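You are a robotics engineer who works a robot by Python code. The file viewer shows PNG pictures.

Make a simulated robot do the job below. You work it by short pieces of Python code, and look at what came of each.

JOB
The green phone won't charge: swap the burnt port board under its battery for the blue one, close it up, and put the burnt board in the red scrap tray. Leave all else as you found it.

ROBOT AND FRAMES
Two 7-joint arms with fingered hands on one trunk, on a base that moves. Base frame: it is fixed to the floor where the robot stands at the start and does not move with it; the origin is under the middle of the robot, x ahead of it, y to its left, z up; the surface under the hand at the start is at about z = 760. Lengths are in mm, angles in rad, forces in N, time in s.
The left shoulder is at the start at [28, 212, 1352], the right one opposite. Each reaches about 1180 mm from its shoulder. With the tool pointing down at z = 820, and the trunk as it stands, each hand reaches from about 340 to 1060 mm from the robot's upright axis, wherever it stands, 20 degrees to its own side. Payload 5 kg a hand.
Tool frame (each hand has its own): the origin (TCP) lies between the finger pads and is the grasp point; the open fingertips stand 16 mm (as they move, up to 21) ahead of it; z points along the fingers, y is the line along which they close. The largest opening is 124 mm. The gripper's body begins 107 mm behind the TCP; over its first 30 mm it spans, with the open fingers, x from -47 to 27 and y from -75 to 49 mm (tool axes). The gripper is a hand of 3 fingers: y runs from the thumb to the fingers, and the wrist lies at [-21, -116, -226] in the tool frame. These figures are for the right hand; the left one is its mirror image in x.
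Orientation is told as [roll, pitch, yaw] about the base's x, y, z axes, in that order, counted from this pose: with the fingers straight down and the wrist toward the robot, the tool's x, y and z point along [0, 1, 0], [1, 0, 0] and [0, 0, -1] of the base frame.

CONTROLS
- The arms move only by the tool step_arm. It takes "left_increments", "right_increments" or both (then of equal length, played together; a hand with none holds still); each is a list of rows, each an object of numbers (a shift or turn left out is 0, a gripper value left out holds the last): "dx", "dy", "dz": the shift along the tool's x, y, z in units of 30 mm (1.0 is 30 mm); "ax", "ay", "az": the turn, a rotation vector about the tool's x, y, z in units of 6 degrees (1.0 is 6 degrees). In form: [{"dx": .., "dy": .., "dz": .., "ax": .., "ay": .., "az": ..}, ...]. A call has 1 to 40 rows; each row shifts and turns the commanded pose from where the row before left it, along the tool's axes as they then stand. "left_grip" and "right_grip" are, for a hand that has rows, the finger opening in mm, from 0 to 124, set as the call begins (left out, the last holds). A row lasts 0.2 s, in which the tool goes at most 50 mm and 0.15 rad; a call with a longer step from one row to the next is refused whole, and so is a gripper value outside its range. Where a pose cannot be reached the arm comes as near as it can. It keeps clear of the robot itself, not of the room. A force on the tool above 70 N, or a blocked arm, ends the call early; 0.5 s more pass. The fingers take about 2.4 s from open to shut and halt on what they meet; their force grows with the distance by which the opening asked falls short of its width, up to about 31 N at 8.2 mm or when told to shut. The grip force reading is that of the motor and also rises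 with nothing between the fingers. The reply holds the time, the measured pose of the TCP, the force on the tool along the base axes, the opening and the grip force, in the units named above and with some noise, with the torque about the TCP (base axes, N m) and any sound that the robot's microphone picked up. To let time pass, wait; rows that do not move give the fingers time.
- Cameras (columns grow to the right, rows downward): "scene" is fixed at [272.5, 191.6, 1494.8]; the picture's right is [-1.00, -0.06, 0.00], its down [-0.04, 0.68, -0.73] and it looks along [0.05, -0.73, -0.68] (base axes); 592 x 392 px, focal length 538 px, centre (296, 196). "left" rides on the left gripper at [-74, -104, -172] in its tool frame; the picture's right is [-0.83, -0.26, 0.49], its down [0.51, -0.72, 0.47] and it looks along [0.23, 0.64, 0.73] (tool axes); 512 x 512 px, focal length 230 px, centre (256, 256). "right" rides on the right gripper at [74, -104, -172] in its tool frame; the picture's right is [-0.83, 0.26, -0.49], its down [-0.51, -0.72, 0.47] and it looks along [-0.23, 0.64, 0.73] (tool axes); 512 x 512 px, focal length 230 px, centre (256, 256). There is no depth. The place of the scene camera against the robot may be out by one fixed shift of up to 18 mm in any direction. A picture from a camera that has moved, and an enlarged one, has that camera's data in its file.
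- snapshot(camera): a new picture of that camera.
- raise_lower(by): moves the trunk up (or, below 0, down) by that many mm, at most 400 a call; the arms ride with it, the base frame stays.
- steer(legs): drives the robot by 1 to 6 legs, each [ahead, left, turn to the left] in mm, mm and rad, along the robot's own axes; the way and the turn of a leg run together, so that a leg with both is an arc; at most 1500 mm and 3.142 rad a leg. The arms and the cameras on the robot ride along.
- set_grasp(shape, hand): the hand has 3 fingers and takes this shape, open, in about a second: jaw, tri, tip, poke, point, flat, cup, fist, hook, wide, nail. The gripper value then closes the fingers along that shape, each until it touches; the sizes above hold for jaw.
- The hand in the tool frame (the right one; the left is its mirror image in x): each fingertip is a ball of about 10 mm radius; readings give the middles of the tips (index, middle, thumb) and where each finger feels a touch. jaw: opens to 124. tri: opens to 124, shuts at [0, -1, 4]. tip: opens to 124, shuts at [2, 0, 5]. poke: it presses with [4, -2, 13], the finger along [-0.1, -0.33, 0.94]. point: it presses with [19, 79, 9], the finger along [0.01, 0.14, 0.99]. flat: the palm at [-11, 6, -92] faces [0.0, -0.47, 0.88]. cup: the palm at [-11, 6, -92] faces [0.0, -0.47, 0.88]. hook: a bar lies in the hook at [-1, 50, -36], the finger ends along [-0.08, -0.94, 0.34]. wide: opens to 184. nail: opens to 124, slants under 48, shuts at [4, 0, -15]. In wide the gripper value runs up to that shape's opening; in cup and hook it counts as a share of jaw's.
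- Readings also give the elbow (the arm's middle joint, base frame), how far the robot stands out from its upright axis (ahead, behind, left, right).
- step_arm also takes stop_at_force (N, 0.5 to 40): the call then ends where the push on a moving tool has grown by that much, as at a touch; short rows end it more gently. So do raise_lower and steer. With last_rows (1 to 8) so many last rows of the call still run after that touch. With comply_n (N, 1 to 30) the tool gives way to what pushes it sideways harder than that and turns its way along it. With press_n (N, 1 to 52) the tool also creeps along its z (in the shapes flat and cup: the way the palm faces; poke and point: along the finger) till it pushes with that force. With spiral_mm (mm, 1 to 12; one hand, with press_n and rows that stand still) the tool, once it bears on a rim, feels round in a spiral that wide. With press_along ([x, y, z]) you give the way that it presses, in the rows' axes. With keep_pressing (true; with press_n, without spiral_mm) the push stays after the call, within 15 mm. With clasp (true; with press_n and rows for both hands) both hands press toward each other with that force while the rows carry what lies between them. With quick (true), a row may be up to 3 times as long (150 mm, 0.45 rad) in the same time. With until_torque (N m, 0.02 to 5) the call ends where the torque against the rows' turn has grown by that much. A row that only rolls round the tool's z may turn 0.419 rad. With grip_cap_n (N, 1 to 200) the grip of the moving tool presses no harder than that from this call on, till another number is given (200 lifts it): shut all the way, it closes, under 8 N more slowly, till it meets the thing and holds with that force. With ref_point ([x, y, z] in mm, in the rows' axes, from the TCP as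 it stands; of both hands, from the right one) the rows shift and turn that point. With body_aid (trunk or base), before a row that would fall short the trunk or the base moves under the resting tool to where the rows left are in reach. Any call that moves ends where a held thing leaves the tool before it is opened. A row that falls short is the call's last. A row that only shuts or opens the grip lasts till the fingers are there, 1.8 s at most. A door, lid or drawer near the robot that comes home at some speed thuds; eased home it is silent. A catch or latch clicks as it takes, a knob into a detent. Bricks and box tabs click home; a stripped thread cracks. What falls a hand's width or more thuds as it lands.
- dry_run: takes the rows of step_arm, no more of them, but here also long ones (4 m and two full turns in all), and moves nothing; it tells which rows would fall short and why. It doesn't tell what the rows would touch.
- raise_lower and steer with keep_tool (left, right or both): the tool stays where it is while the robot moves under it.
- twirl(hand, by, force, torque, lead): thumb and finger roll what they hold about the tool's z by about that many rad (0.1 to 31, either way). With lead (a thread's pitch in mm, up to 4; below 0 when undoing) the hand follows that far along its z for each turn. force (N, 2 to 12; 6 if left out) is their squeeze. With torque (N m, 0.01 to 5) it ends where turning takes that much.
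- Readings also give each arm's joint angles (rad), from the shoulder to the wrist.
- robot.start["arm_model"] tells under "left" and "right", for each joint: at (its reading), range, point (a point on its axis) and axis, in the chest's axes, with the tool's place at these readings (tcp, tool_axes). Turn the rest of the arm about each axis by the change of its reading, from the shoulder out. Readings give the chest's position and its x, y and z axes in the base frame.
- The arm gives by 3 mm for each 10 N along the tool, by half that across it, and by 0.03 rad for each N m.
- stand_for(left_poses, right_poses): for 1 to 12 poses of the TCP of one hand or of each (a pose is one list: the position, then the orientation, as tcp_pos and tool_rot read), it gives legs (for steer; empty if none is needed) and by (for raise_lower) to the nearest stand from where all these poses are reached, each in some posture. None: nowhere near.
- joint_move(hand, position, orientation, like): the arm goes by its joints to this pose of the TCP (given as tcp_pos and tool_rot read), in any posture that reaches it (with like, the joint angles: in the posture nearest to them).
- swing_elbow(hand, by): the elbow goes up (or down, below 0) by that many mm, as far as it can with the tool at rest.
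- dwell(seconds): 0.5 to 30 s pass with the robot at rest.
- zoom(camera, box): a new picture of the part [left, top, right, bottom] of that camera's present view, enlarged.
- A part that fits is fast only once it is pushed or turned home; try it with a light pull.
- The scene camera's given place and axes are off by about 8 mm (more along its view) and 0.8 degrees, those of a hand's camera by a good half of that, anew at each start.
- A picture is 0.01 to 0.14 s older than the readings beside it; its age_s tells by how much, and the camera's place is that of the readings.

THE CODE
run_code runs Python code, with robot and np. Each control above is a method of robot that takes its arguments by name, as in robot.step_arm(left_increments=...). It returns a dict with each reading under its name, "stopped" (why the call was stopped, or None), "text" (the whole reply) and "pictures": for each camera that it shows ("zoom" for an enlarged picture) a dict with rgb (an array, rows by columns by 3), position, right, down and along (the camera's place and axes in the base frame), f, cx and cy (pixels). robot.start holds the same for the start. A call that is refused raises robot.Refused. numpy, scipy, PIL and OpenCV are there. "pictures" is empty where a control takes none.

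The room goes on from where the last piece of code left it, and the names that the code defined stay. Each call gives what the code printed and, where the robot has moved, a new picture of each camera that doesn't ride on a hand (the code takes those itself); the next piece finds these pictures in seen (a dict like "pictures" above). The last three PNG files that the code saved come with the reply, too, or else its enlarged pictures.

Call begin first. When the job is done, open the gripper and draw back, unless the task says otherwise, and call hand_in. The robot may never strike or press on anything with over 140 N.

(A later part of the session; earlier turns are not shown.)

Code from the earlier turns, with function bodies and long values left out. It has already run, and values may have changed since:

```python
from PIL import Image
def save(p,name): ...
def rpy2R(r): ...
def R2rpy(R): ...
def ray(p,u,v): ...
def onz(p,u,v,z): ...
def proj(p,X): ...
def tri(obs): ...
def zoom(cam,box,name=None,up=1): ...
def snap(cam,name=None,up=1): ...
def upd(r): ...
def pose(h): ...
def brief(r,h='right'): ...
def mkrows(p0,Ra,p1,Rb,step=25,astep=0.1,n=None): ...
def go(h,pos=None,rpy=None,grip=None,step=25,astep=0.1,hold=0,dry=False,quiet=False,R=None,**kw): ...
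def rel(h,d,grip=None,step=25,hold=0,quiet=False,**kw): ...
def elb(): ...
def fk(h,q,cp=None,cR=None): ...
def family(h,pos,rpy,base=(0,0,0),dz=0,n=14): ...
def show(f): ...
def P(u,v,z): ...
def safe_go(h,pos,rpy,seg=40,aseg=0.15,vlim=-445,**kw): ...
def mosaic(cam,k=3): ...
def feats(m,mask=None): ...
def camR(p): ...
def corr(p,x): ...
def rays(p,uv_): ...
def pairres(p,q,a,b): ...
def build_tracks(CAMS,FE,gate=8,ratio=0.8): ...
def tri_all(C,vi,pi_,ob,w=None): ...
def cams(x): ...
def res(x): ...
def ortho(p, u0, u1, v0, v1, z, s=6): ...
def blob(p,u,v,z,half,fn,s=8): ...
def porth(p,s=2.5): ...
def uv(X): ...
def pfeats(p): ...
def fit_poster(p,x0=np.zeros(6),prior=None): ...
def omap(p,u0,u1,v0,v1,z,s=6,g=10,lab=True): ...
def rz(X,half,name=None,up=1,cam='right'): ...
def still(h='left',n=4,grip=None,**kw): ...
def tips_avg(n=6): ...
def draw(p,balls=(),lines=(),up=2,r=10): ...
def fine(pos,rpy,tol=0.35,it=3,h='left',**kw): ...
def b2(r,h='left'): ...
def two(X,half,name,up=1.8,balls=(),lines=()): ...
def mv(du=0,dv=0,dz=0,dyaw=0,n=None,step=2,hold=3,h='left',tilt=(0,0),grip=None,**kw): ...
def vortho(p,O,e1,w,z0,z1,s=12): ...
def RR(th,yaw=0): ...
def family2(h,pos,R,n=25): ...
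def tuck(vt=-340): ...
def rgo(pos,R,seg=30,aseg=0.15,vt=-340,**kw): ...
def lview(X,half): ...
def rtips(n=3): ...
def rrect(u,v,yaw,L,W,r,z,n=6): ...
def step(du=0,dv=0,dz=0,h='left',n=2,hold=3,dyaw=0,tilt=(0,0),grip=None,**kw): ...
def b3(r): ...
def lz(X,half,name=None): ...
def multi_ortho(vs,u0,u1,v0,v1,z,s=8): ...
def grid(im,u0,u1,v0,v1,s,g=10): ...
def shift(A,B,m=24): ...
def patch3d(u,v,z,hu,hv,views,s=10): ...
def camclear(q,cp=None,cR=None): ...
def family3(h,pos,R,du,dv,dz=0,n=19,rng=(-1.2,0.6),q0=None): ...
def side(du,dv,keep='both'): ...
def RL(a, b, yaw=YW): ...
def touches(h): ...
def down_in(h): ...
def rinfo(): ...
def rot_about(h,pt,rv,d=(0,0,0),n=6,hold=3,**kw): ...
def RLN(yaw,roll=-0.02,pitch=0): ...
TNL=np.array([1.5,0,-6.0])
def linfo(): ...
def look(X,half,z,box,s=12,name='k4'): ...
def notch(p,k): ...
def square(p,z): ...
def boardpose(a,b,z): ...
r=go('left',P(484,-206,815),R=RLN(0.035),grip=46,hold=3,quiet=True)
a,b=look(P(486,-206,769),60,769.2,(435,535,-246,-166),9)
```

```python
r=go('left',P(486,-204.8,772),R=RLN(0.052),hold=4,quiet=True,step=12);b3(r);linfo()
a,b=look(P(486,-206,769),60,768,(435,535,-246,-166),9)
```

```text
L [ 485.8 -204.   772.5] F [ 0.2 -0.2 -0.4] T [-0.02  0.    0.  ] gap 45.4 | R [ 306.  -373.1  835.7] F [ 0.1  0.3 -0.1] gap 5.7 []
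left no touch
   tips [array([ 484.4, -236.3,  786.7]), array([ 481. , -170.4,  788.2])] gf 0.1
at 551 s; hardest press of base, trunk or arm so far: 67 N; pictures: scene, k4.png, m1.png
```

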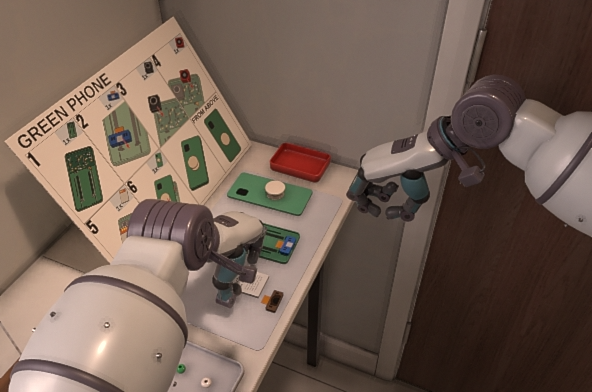

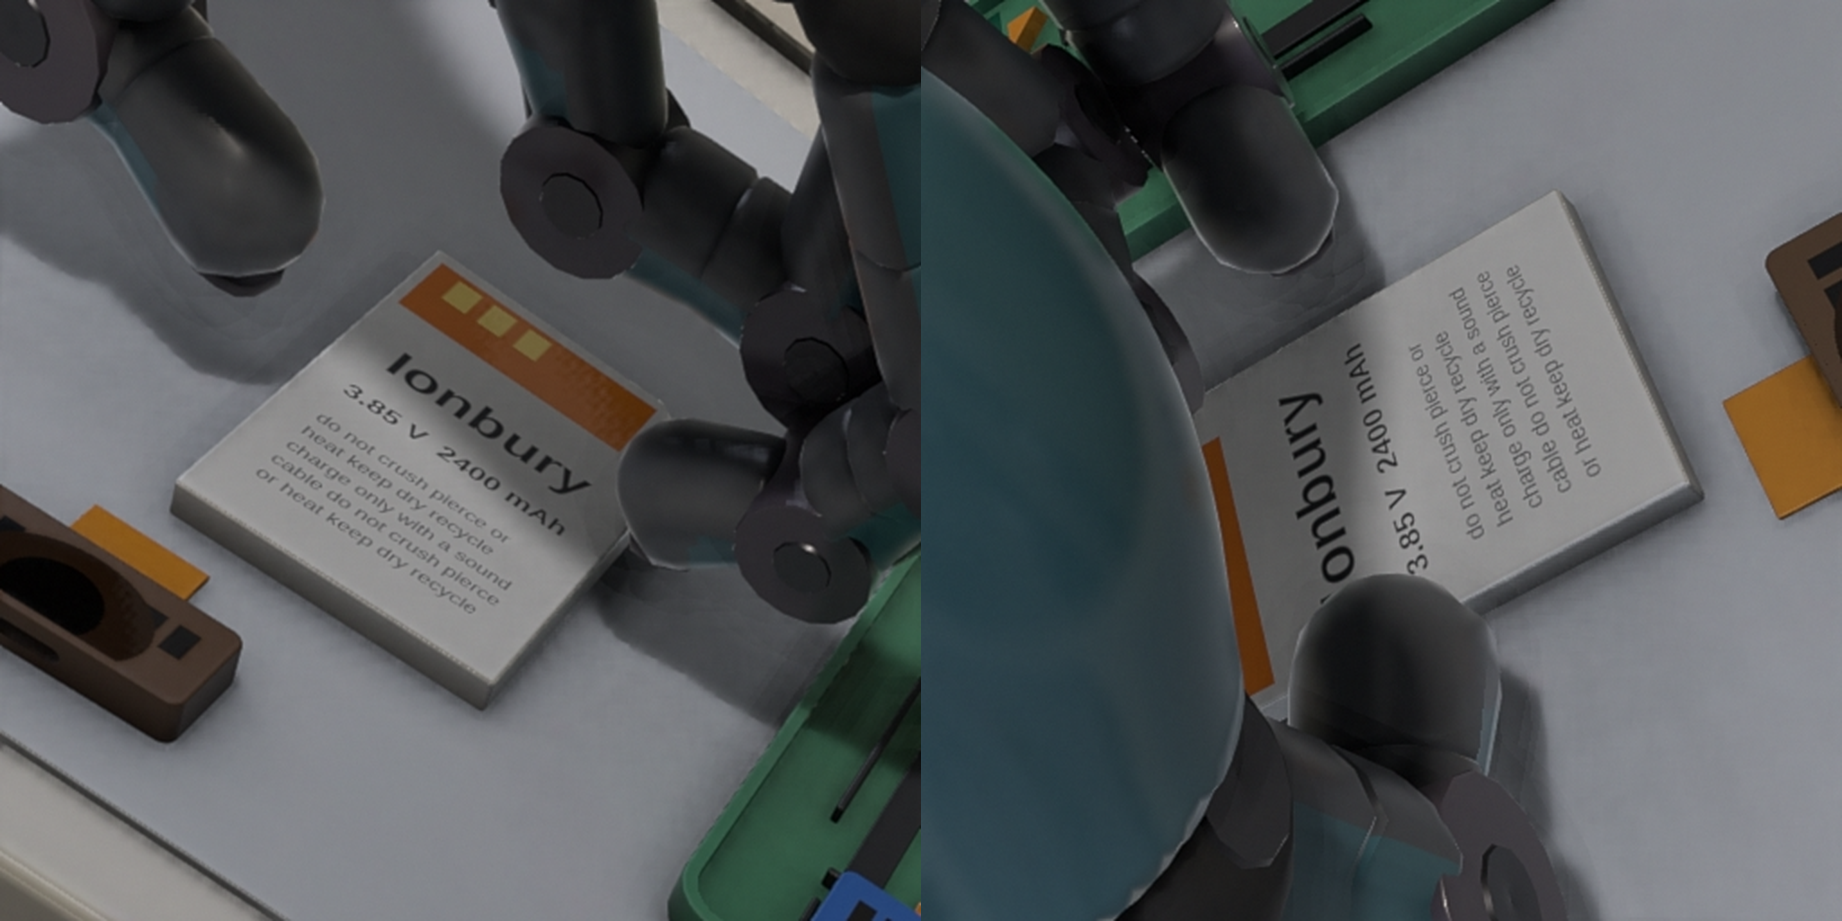

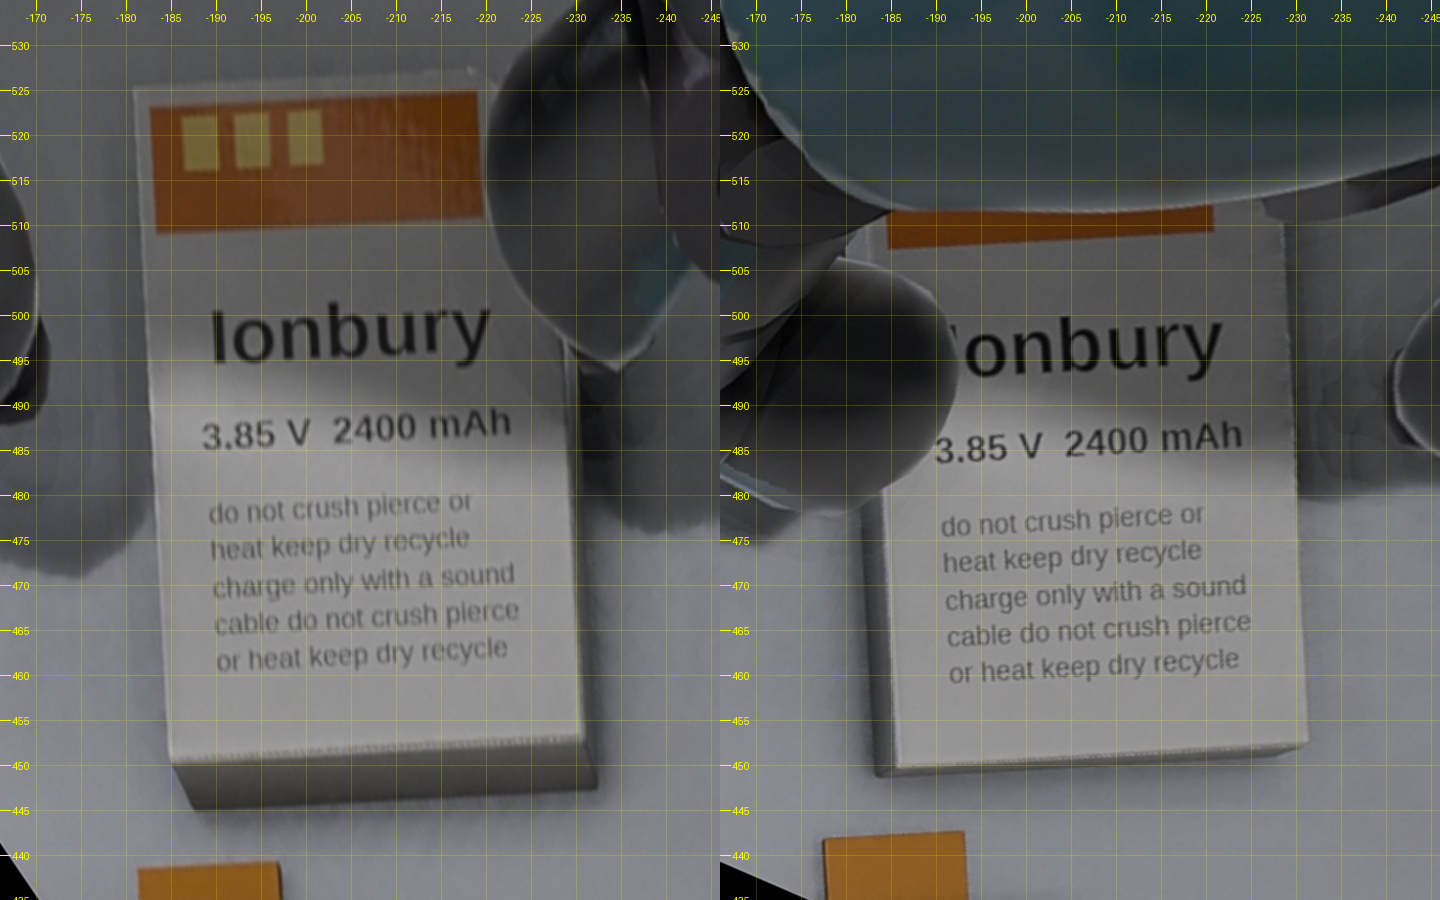

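```python
r=step(dv=-2,dz=-7,n=3,hold=3);b3(r)
r=step(dz=-10,n=10,hold=0,stop_at_force=2);b3(r)
r=still('left',3);b3(r);linfo()
a,b=look(P(486,-206,767),48,766,(455,525,-246,-166),10)
```

```text
L [ 486.5 -205.6  765. ] F [ 0.1 -0.5  0.1] T [-0.01  0.01  0.  ] gap 45.4 | R [ 305.9 -373.   835.7] F [-0.   0.  -0.1] gap 5.7 []
L [ 486.6 -205.9  757.7] F [-0.3 -0.   0.2] T [-0.01 -0.03  0.01] gap 45.5 | R [ 305.9 -373.1  835.6] F [ 0.4 -0.2  0.1] gap 5.7 ['stopped in row 10 (left hand): the force on the tool changed by as much as was asked; the commanded pose now l']
L [ 486.8 -205.9  757.7] F [-0.  -0.1  0.2] T [-0.01  0.01  0.03] gap 46.0 | R [ 305.9 -373.   835.7] F [-0.  -0.  -0.2] gap 5.7 []
left no touch
   tips [array([ 485.2, -238.8,  773.6]), array([ 482. , -172.3,  773.4])] gf 0.1
at 555 s; hardest press of base, trunk or arm so far: 67 N; pictures: scene, k4.png, m1.png
```

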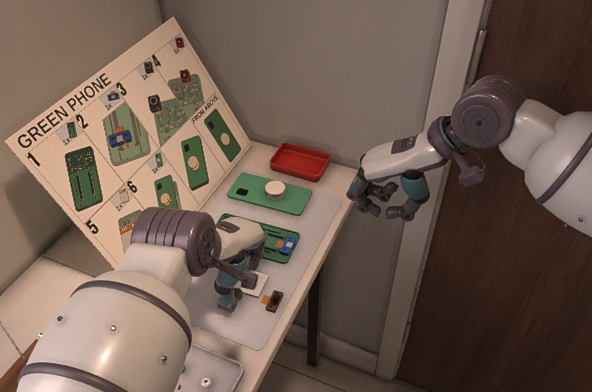

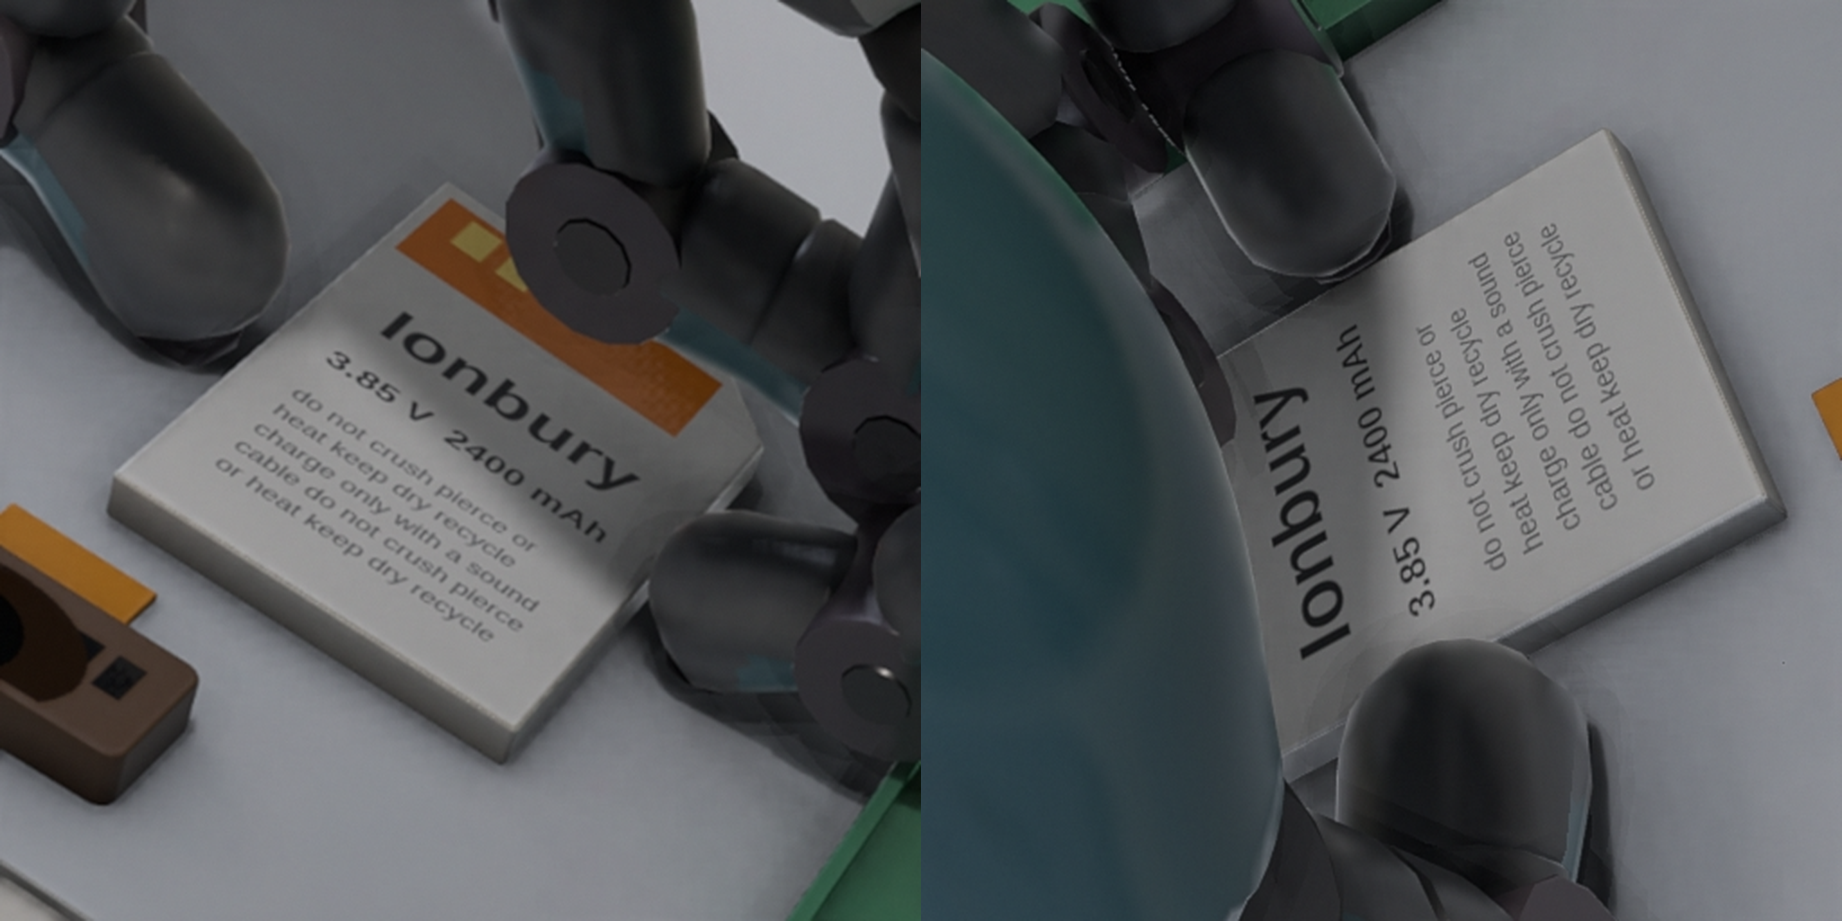

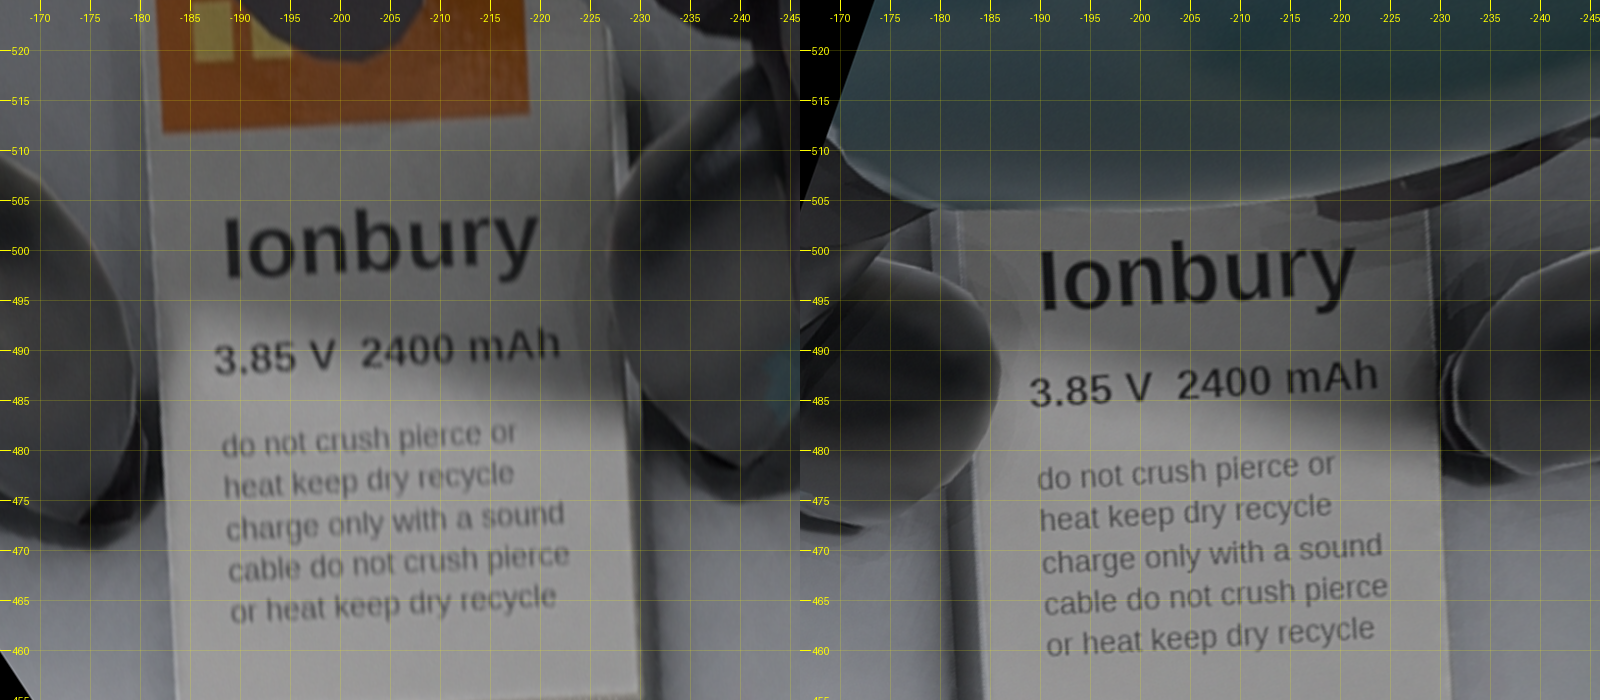

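```python
r=step(dz=2.3,n=2,hold=3);b3(r);linfo()
r=still('left',10,grip=0,grip_cap_n=6.5);b3(r);linfo()
r=step(dz=5,n=4,hold=3);b3(r);linfo()
a,b=look(P(486,-206,772),52,772,(440,535,-246,-166),9)
```

```text
L [ 486.4 -207.   758.2] F [-0.3 -0.1 -0.1] T [-0.   -0.02  0.01] gap 45.6 | R [ 305.9 -373.   835.8] F [ 0.3 -0.   0.1] gap 5.7 []
left no touch
   tips [array([ 484.9, -239.9,  774.1]), array([ 481.7, -173.4,  773.9])] gf 0.1
L [ 486.5 -207.1  758.5] F [ 0.3 -0.   0.9] T [ 0.   -0.01  0.03] gap 37.9 | R [ 305.9 -373.   835.7] F [0.1 0.  0. ] gap 5.7 []
left touch [array([ 488.7, -230. ,  765.3]), None, array([ 487.5, -183.1,  764.5])]
   tips [array([ 484.3, -236.1,  772.7]), array([ 481.9, -176.2,  774.1])] gf 6.6
L [ 485.9 -204.3  764.1] F [ 0.   0.1 -0.4] T [ 0.   -0.01 -0.02] gap 37.6 | R [ 305.9 -373.   835.8] F [ 0.1  0.3 -0.5] gap 5.7 []
left touch [array([ 489.9, -226.8,  770.9]), None, array([ 486.9, -181.4,  769.6])]
   tips [array([ 483.6, -233.3,  778.3]), array([ 481.4, -173.4,  779.7])] gf 6.3
at 561 s; hardest press of base, trunk or arm so far: 67 N; pictures: scene, k4.png, m1.png
```

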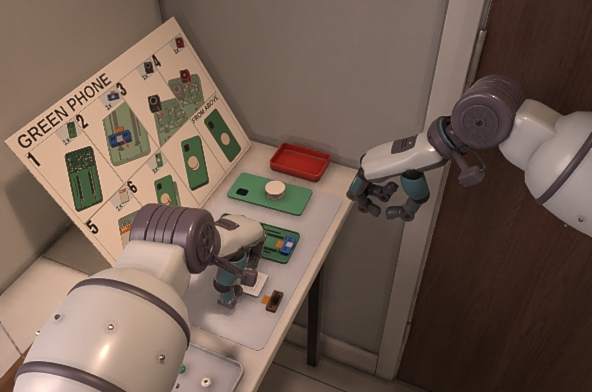

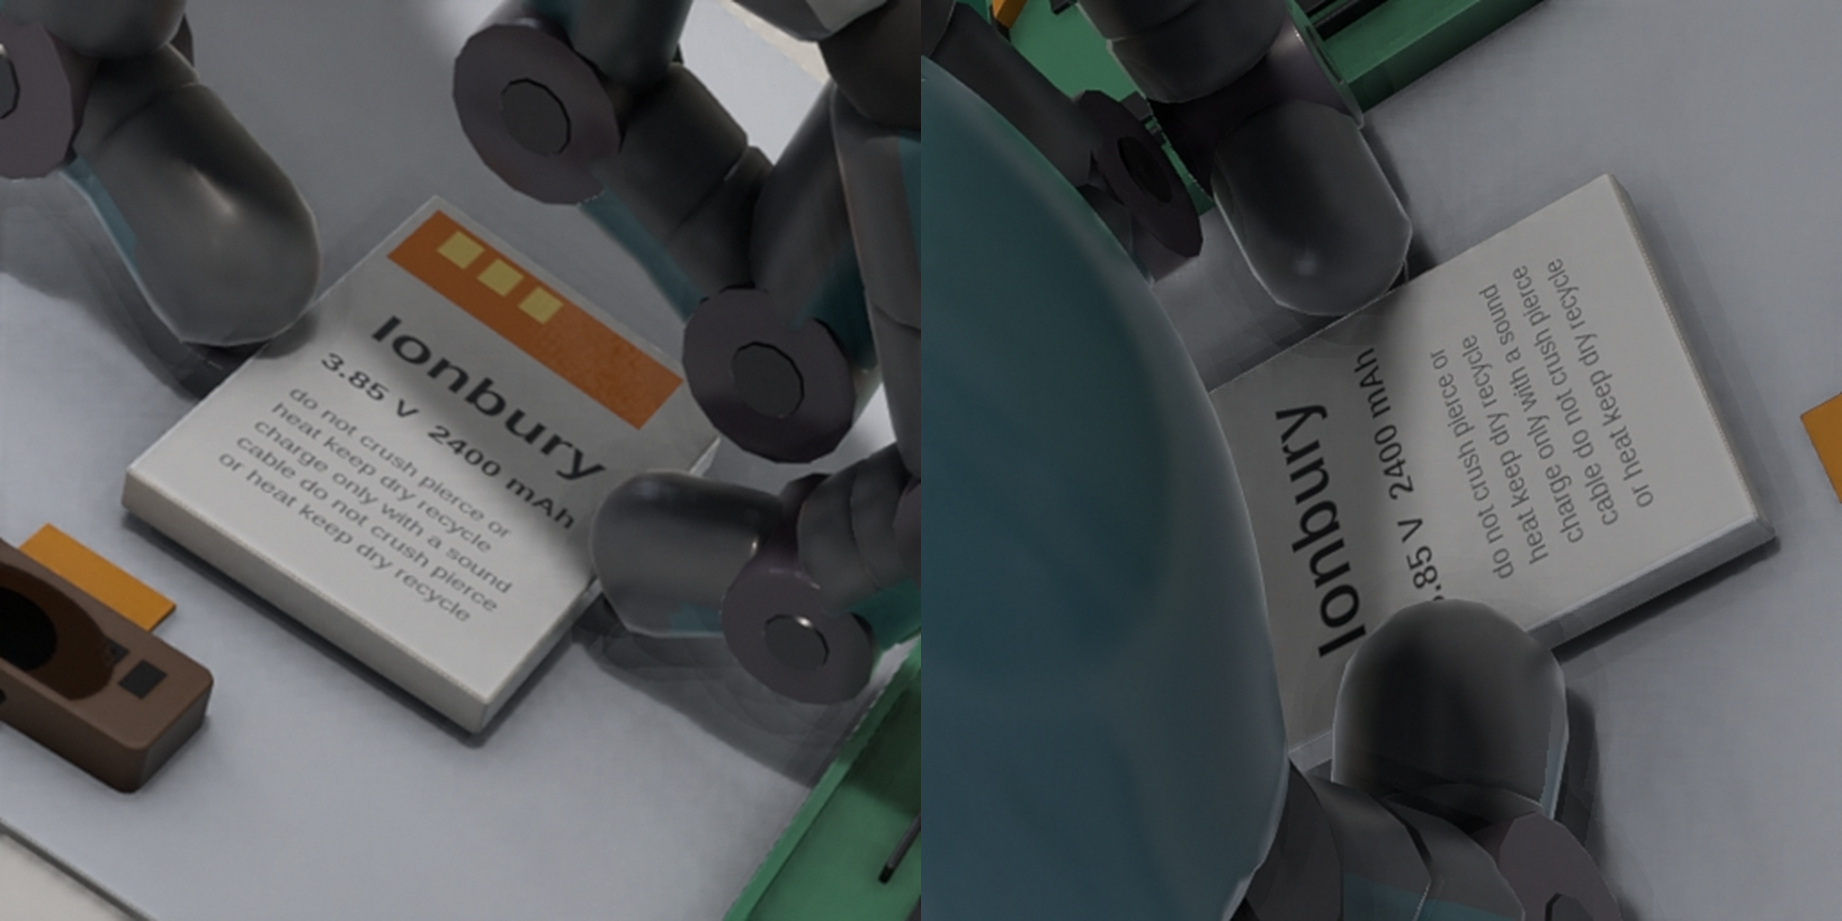

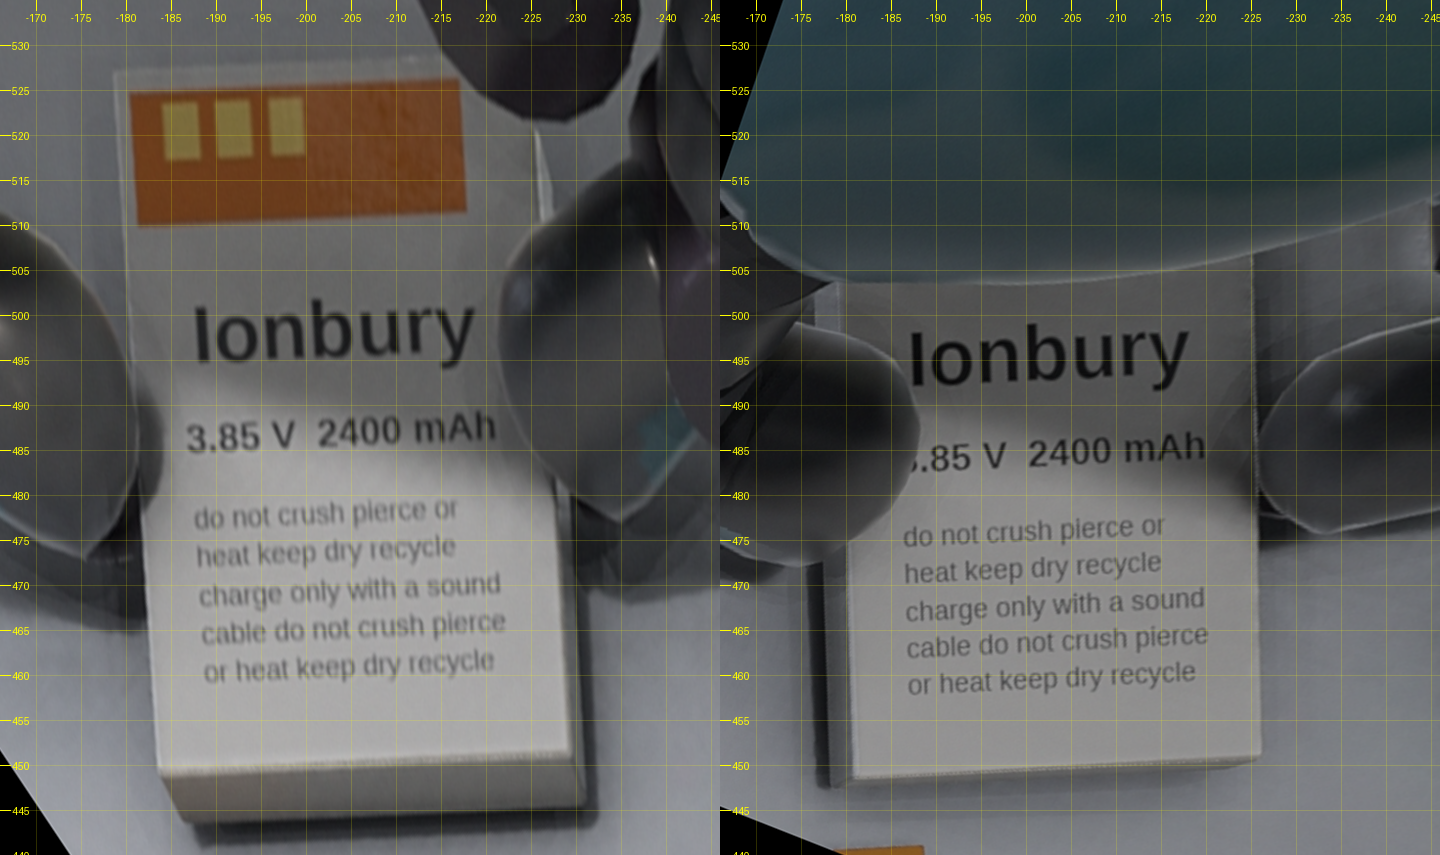

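```python
r=step(dz=-8,n=8,hold=0,stop_at_force=1.5);b3(r)
r=still('left',5,grip=44);b3(r);linfo()
r=step(dz=7,n=2,hold=3);b3(r)
p=uv(pose('left')[0]);r=step(du=485.6-p[0],dv=-206-p[1],dz=761.0-p[2],n=3,hold=4);b3(r);linfo()
a,b=look(P(486,-206,767),48,767.8,(440,535,-246,-166),9)
```

```text
L [ 486.  -206.1  760.5] F [ 0.5  0.5 -0.1] T [-0.03  0.05  0.01] gap 37.6 | R [ 305.9 -373.1  835.6] F [-0.4 -0.5  0.3] gap 5.7 ['stopped in row 7 (left hand): the force on the tool changed by as much as was asked; the commanded pose now li']
L [ 486.  -206.2  760.4] F [0.1 0.1 0.3] T [-0.05 -0.02  0.01] gap 44.0 | R [ 305.9 -373.   835.7] F [-0.   0.1  0.1] gap 5.7 []
left no touch
   tips [array([ 484.8, -238.1,  775.1]), array([ 481.6, -173.1,  775.7])] gf 0.1
L [ 485.9 -206.1  768. ] F [-0.   0.3 -0.1] T [0.01 0.01 0.02] gap 44.0 | R [ 305.9 -373.   835.7] F [ 0.  -0.3  0. ] gap 5.7 []
L [ 486.4 -206.   761.7] F [ 0.2 -0.1 -0.1] T [-0.01  0.01 -0.02] gap 44.0 | R [ 305.9 -373.   835.7] F [ 0.1  0.5 -0.3] gap 5.7 []
left no touch
   tips [array([ 485.2, -238. ,  776.4]), array([ 482. , -172.9,  777. ])] gf 0.1
at 567 s; hardest press of base, trunk or arm so far: 67 N; pictures: scene, k4.png, m1.png
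```

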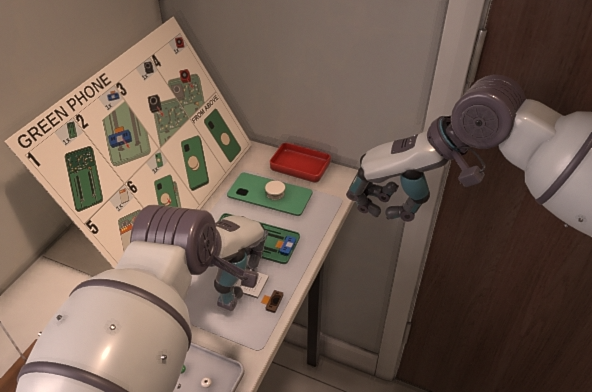

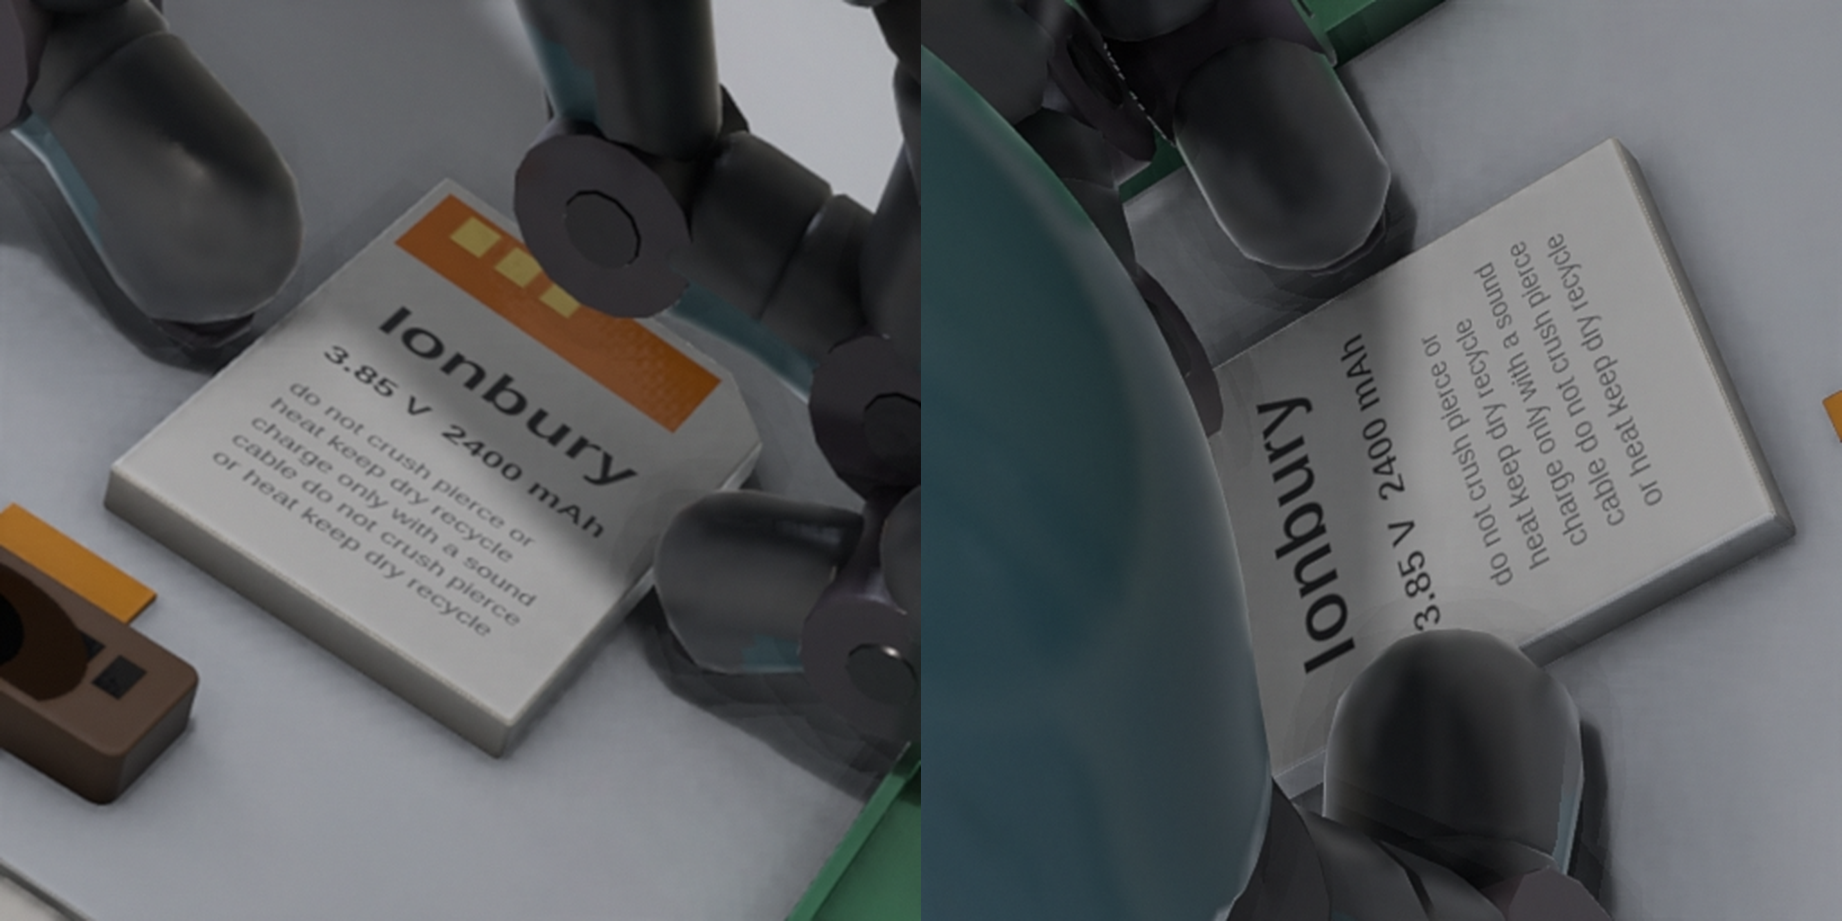

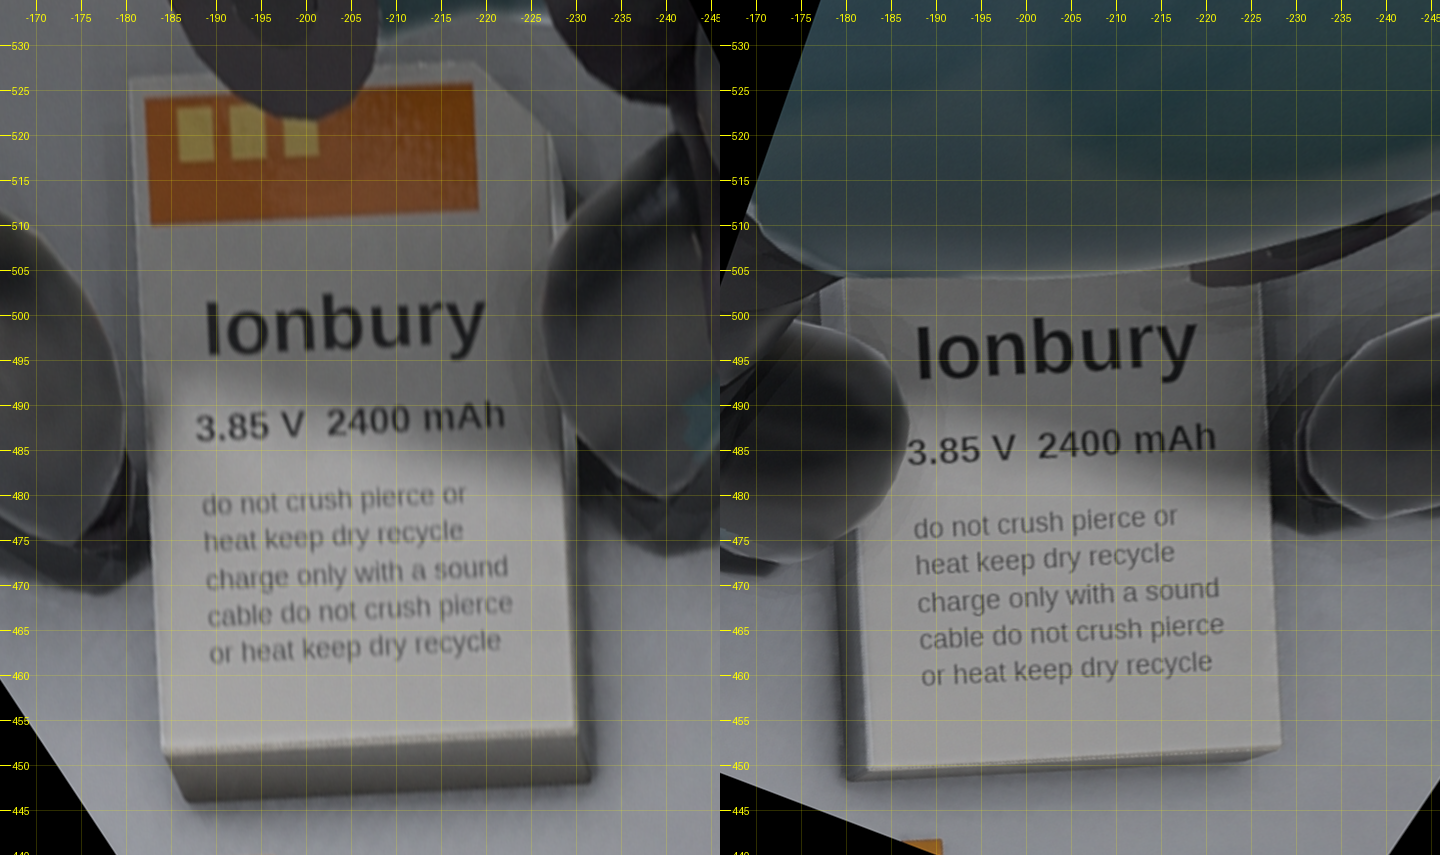

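```python
r=step(du=-1.2,dv=0.5,dz=-1.3,n=2,hold=4);b3(r);linfo()
z=uv(pose('left')[0])[2]
if z>760.9:
    r=step(dz=-0.7,n=1,hold=4);b3(r);linfo()
r=still('left',10,grip=0,grip_cap_n=6.5);b3(r);linfo()
r=step(dz=5,n=4,hold=3);b3(r);linfo()
a,b=look(P(486,-206,772),52,772,(440,535,-246,-166),9)
```

```text
L [ 484.4 -205.7  757.6] F [-0.2  0.1 -0.2] T [0.01 0.03 0.01] gap 44.0 | R [ 305.9 -373.   835.7] F [-0.1  0.   0.1] gap 5.7 []
left no touch
   tips [array([ 483.2, -237.6,  772.3]), array([ 480. , -172.6,  772.9])] gf 0.2
L [ 484.4 -205.7  758.1] F [ 0.2 -0.1  1.2] T [-0.01 -0.03  0.04] gap 39.0 | R [ 305.9 -373.1  835.7] F [-0.  -0.1 -0.1] gap 5.7 []
left touch [array([ 487.4, -228.4,  765.2]), None, array([ 484.4, -182.3,  764.5])]
   tips [array([ 482.1, -234.6,  773.9]), array([ 480.1, -175.1,  774.3])] gf 6.4
L [ 485.8 -205.5  763.1] F [-0.1 -0.2 -0.4] T [ 0.03  0.02 -0.01] gap 38.6 | R [ 306.  -373.1  835.8] F [-0.1 -0.2 -0. ] gap 5.7 []
left touch [array([ 487.8, -227.8,  769.9]), None, array([ 486.6, -182.2,  768.7])]
   tips [array([ 483.4, -234.4,  778.9]), array([ 481.6, -174.9,  779.3])] gf 6.2
at 572 s; hardest press of base, trunk or arm so far: 67 N; pictures: scene, k4.png, m1.png
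```

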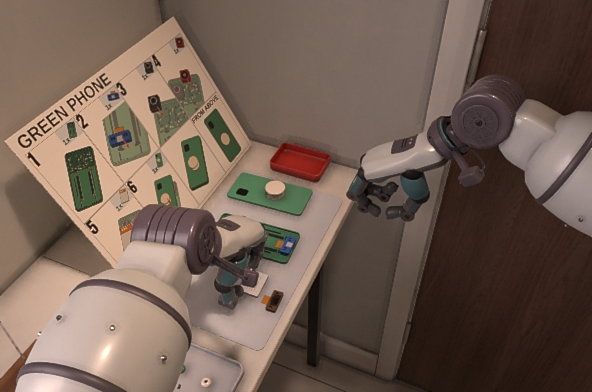

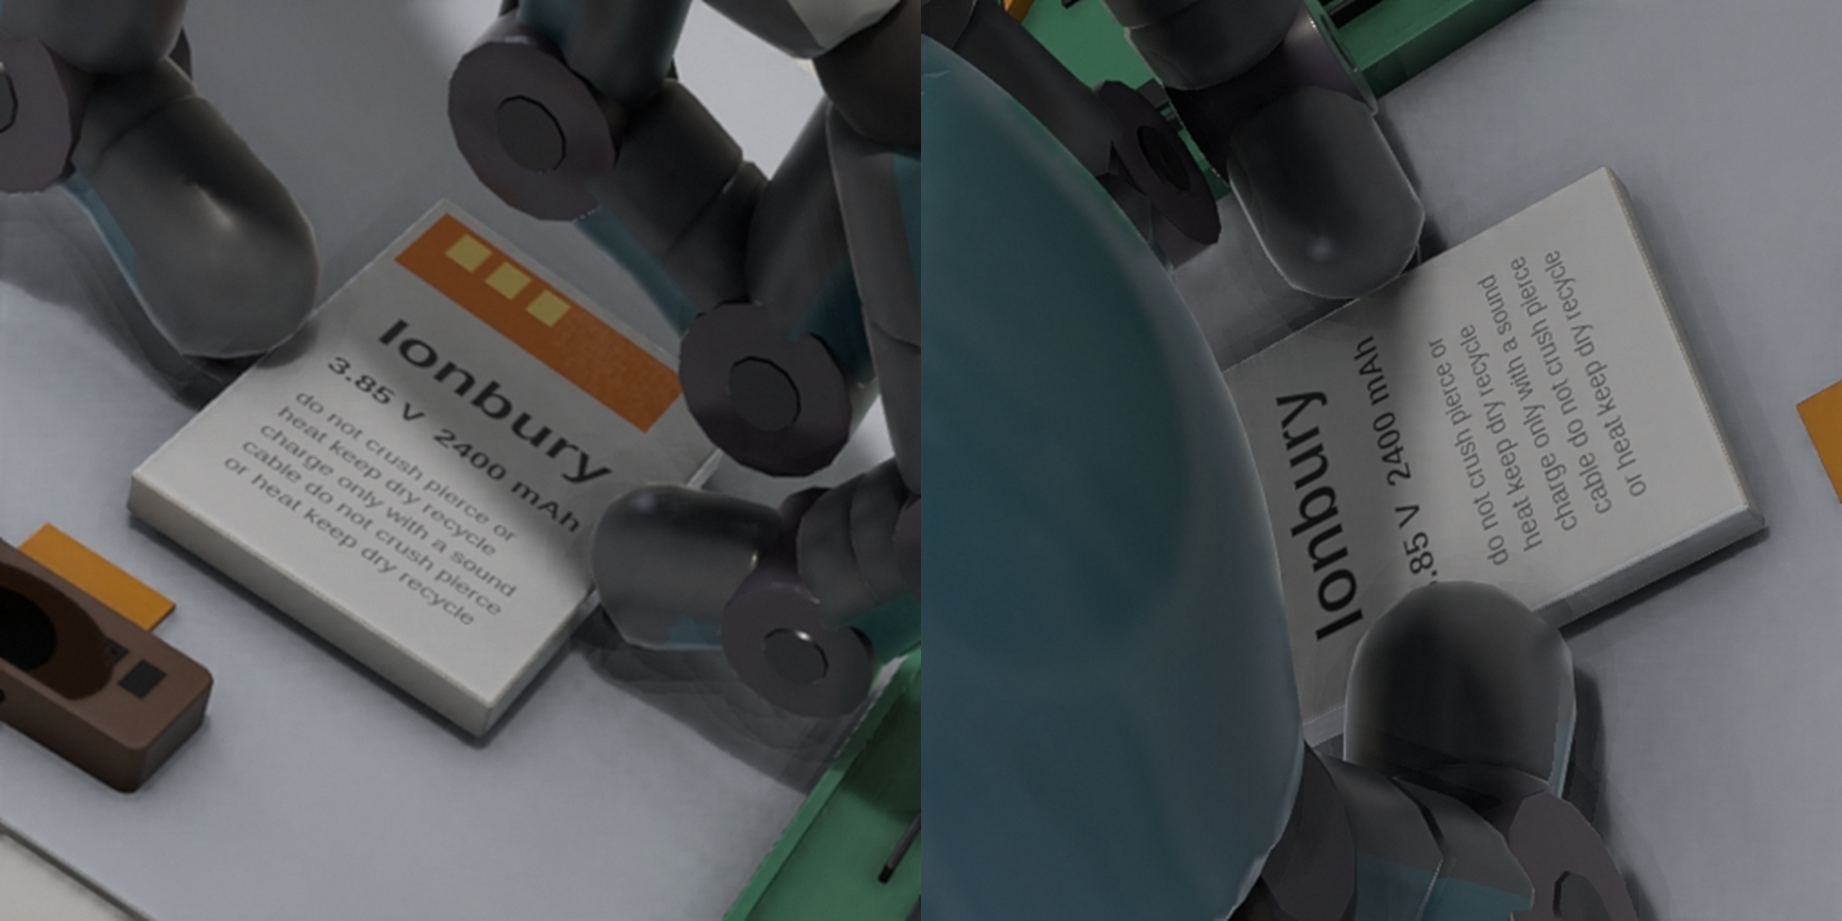

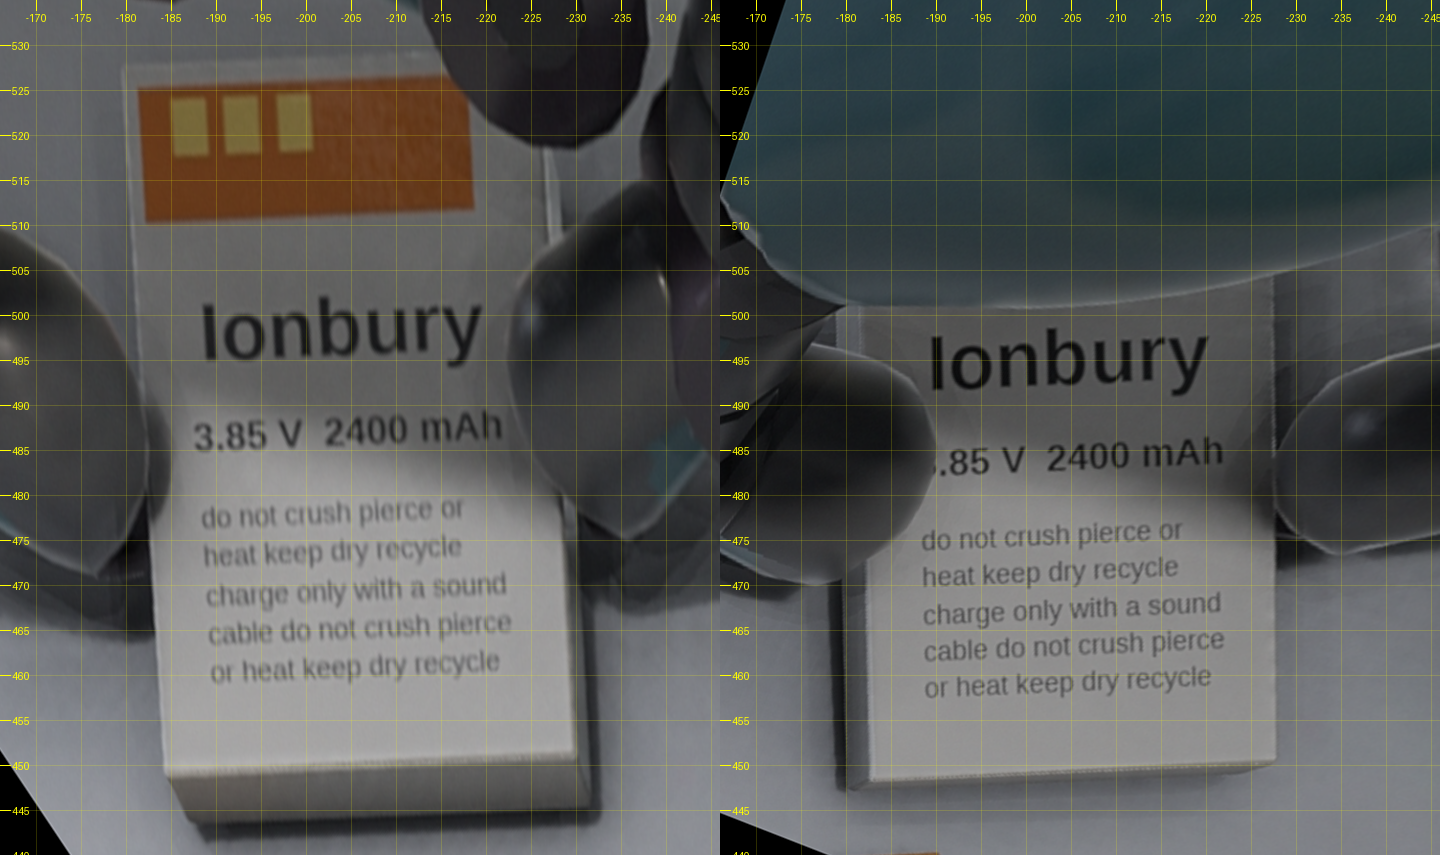

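```python
r=step(dz=-4.5,n=6,hold=3);b3(r)
r=still('left',5,grip=44);b3(r);linfo()
for i in range(10):
    p=uv(pose('left')[0])
    if 759.9<=p[2]<=760.9 and abs(p[0]-485)<1.2: break
    if p[2]<759.9:
        r=step(dz=4,n=2,hold=2);p=uv(pose('left')[0])
    r=step(du=0.7*(485-p[0]),dz=0.7*(760.4-p[2]),n=2,hold=4);b3(r)
linfo()
a,b=look(P(486,-206,767),48,767.8,(440,535,-246,-166),9)
```

```text
L [ 484.8 -205.1  759.6] F [0.4 0.3 0.6] T [ 0.05  0.02 -0.04] gap 38.5 | R [ 305.9 -373.1  835.7] F [-0.1 -0.  -0.5] gap 5.7 []
L [ 484.8 -205.2  759.2] F [ 0.2 -0.3  0.2] T [ 0.02 -0.   -0.02] gap 44.4 | R [ 306.  -373.1  835.7] F [-0.4  0.1  0.1] gap 5.7 []
left no touch
   tips [array([ 482.2, -237.1,  773.4]), array([ 480.4, -172.7,  775.6])] gf 0.0
L [ 484.5 -205.1  760.5] F [ 0.1  0.2 -0.1] T [-0.    0.01 -0.01] gap 44.4 | R [ 306.  -373.1  835.7] F [-0.3 -0.   0.2] gap 5.7 []
left no touch
   tips [array([ 481.9, -237. ,  774.7]), array([ 480.1, -172.6,  776.9])] gf 0.1
at 578 s; hardest press of base, trunk or arm so far: 67 N; pictures: scene, k4.png, m1.png
```

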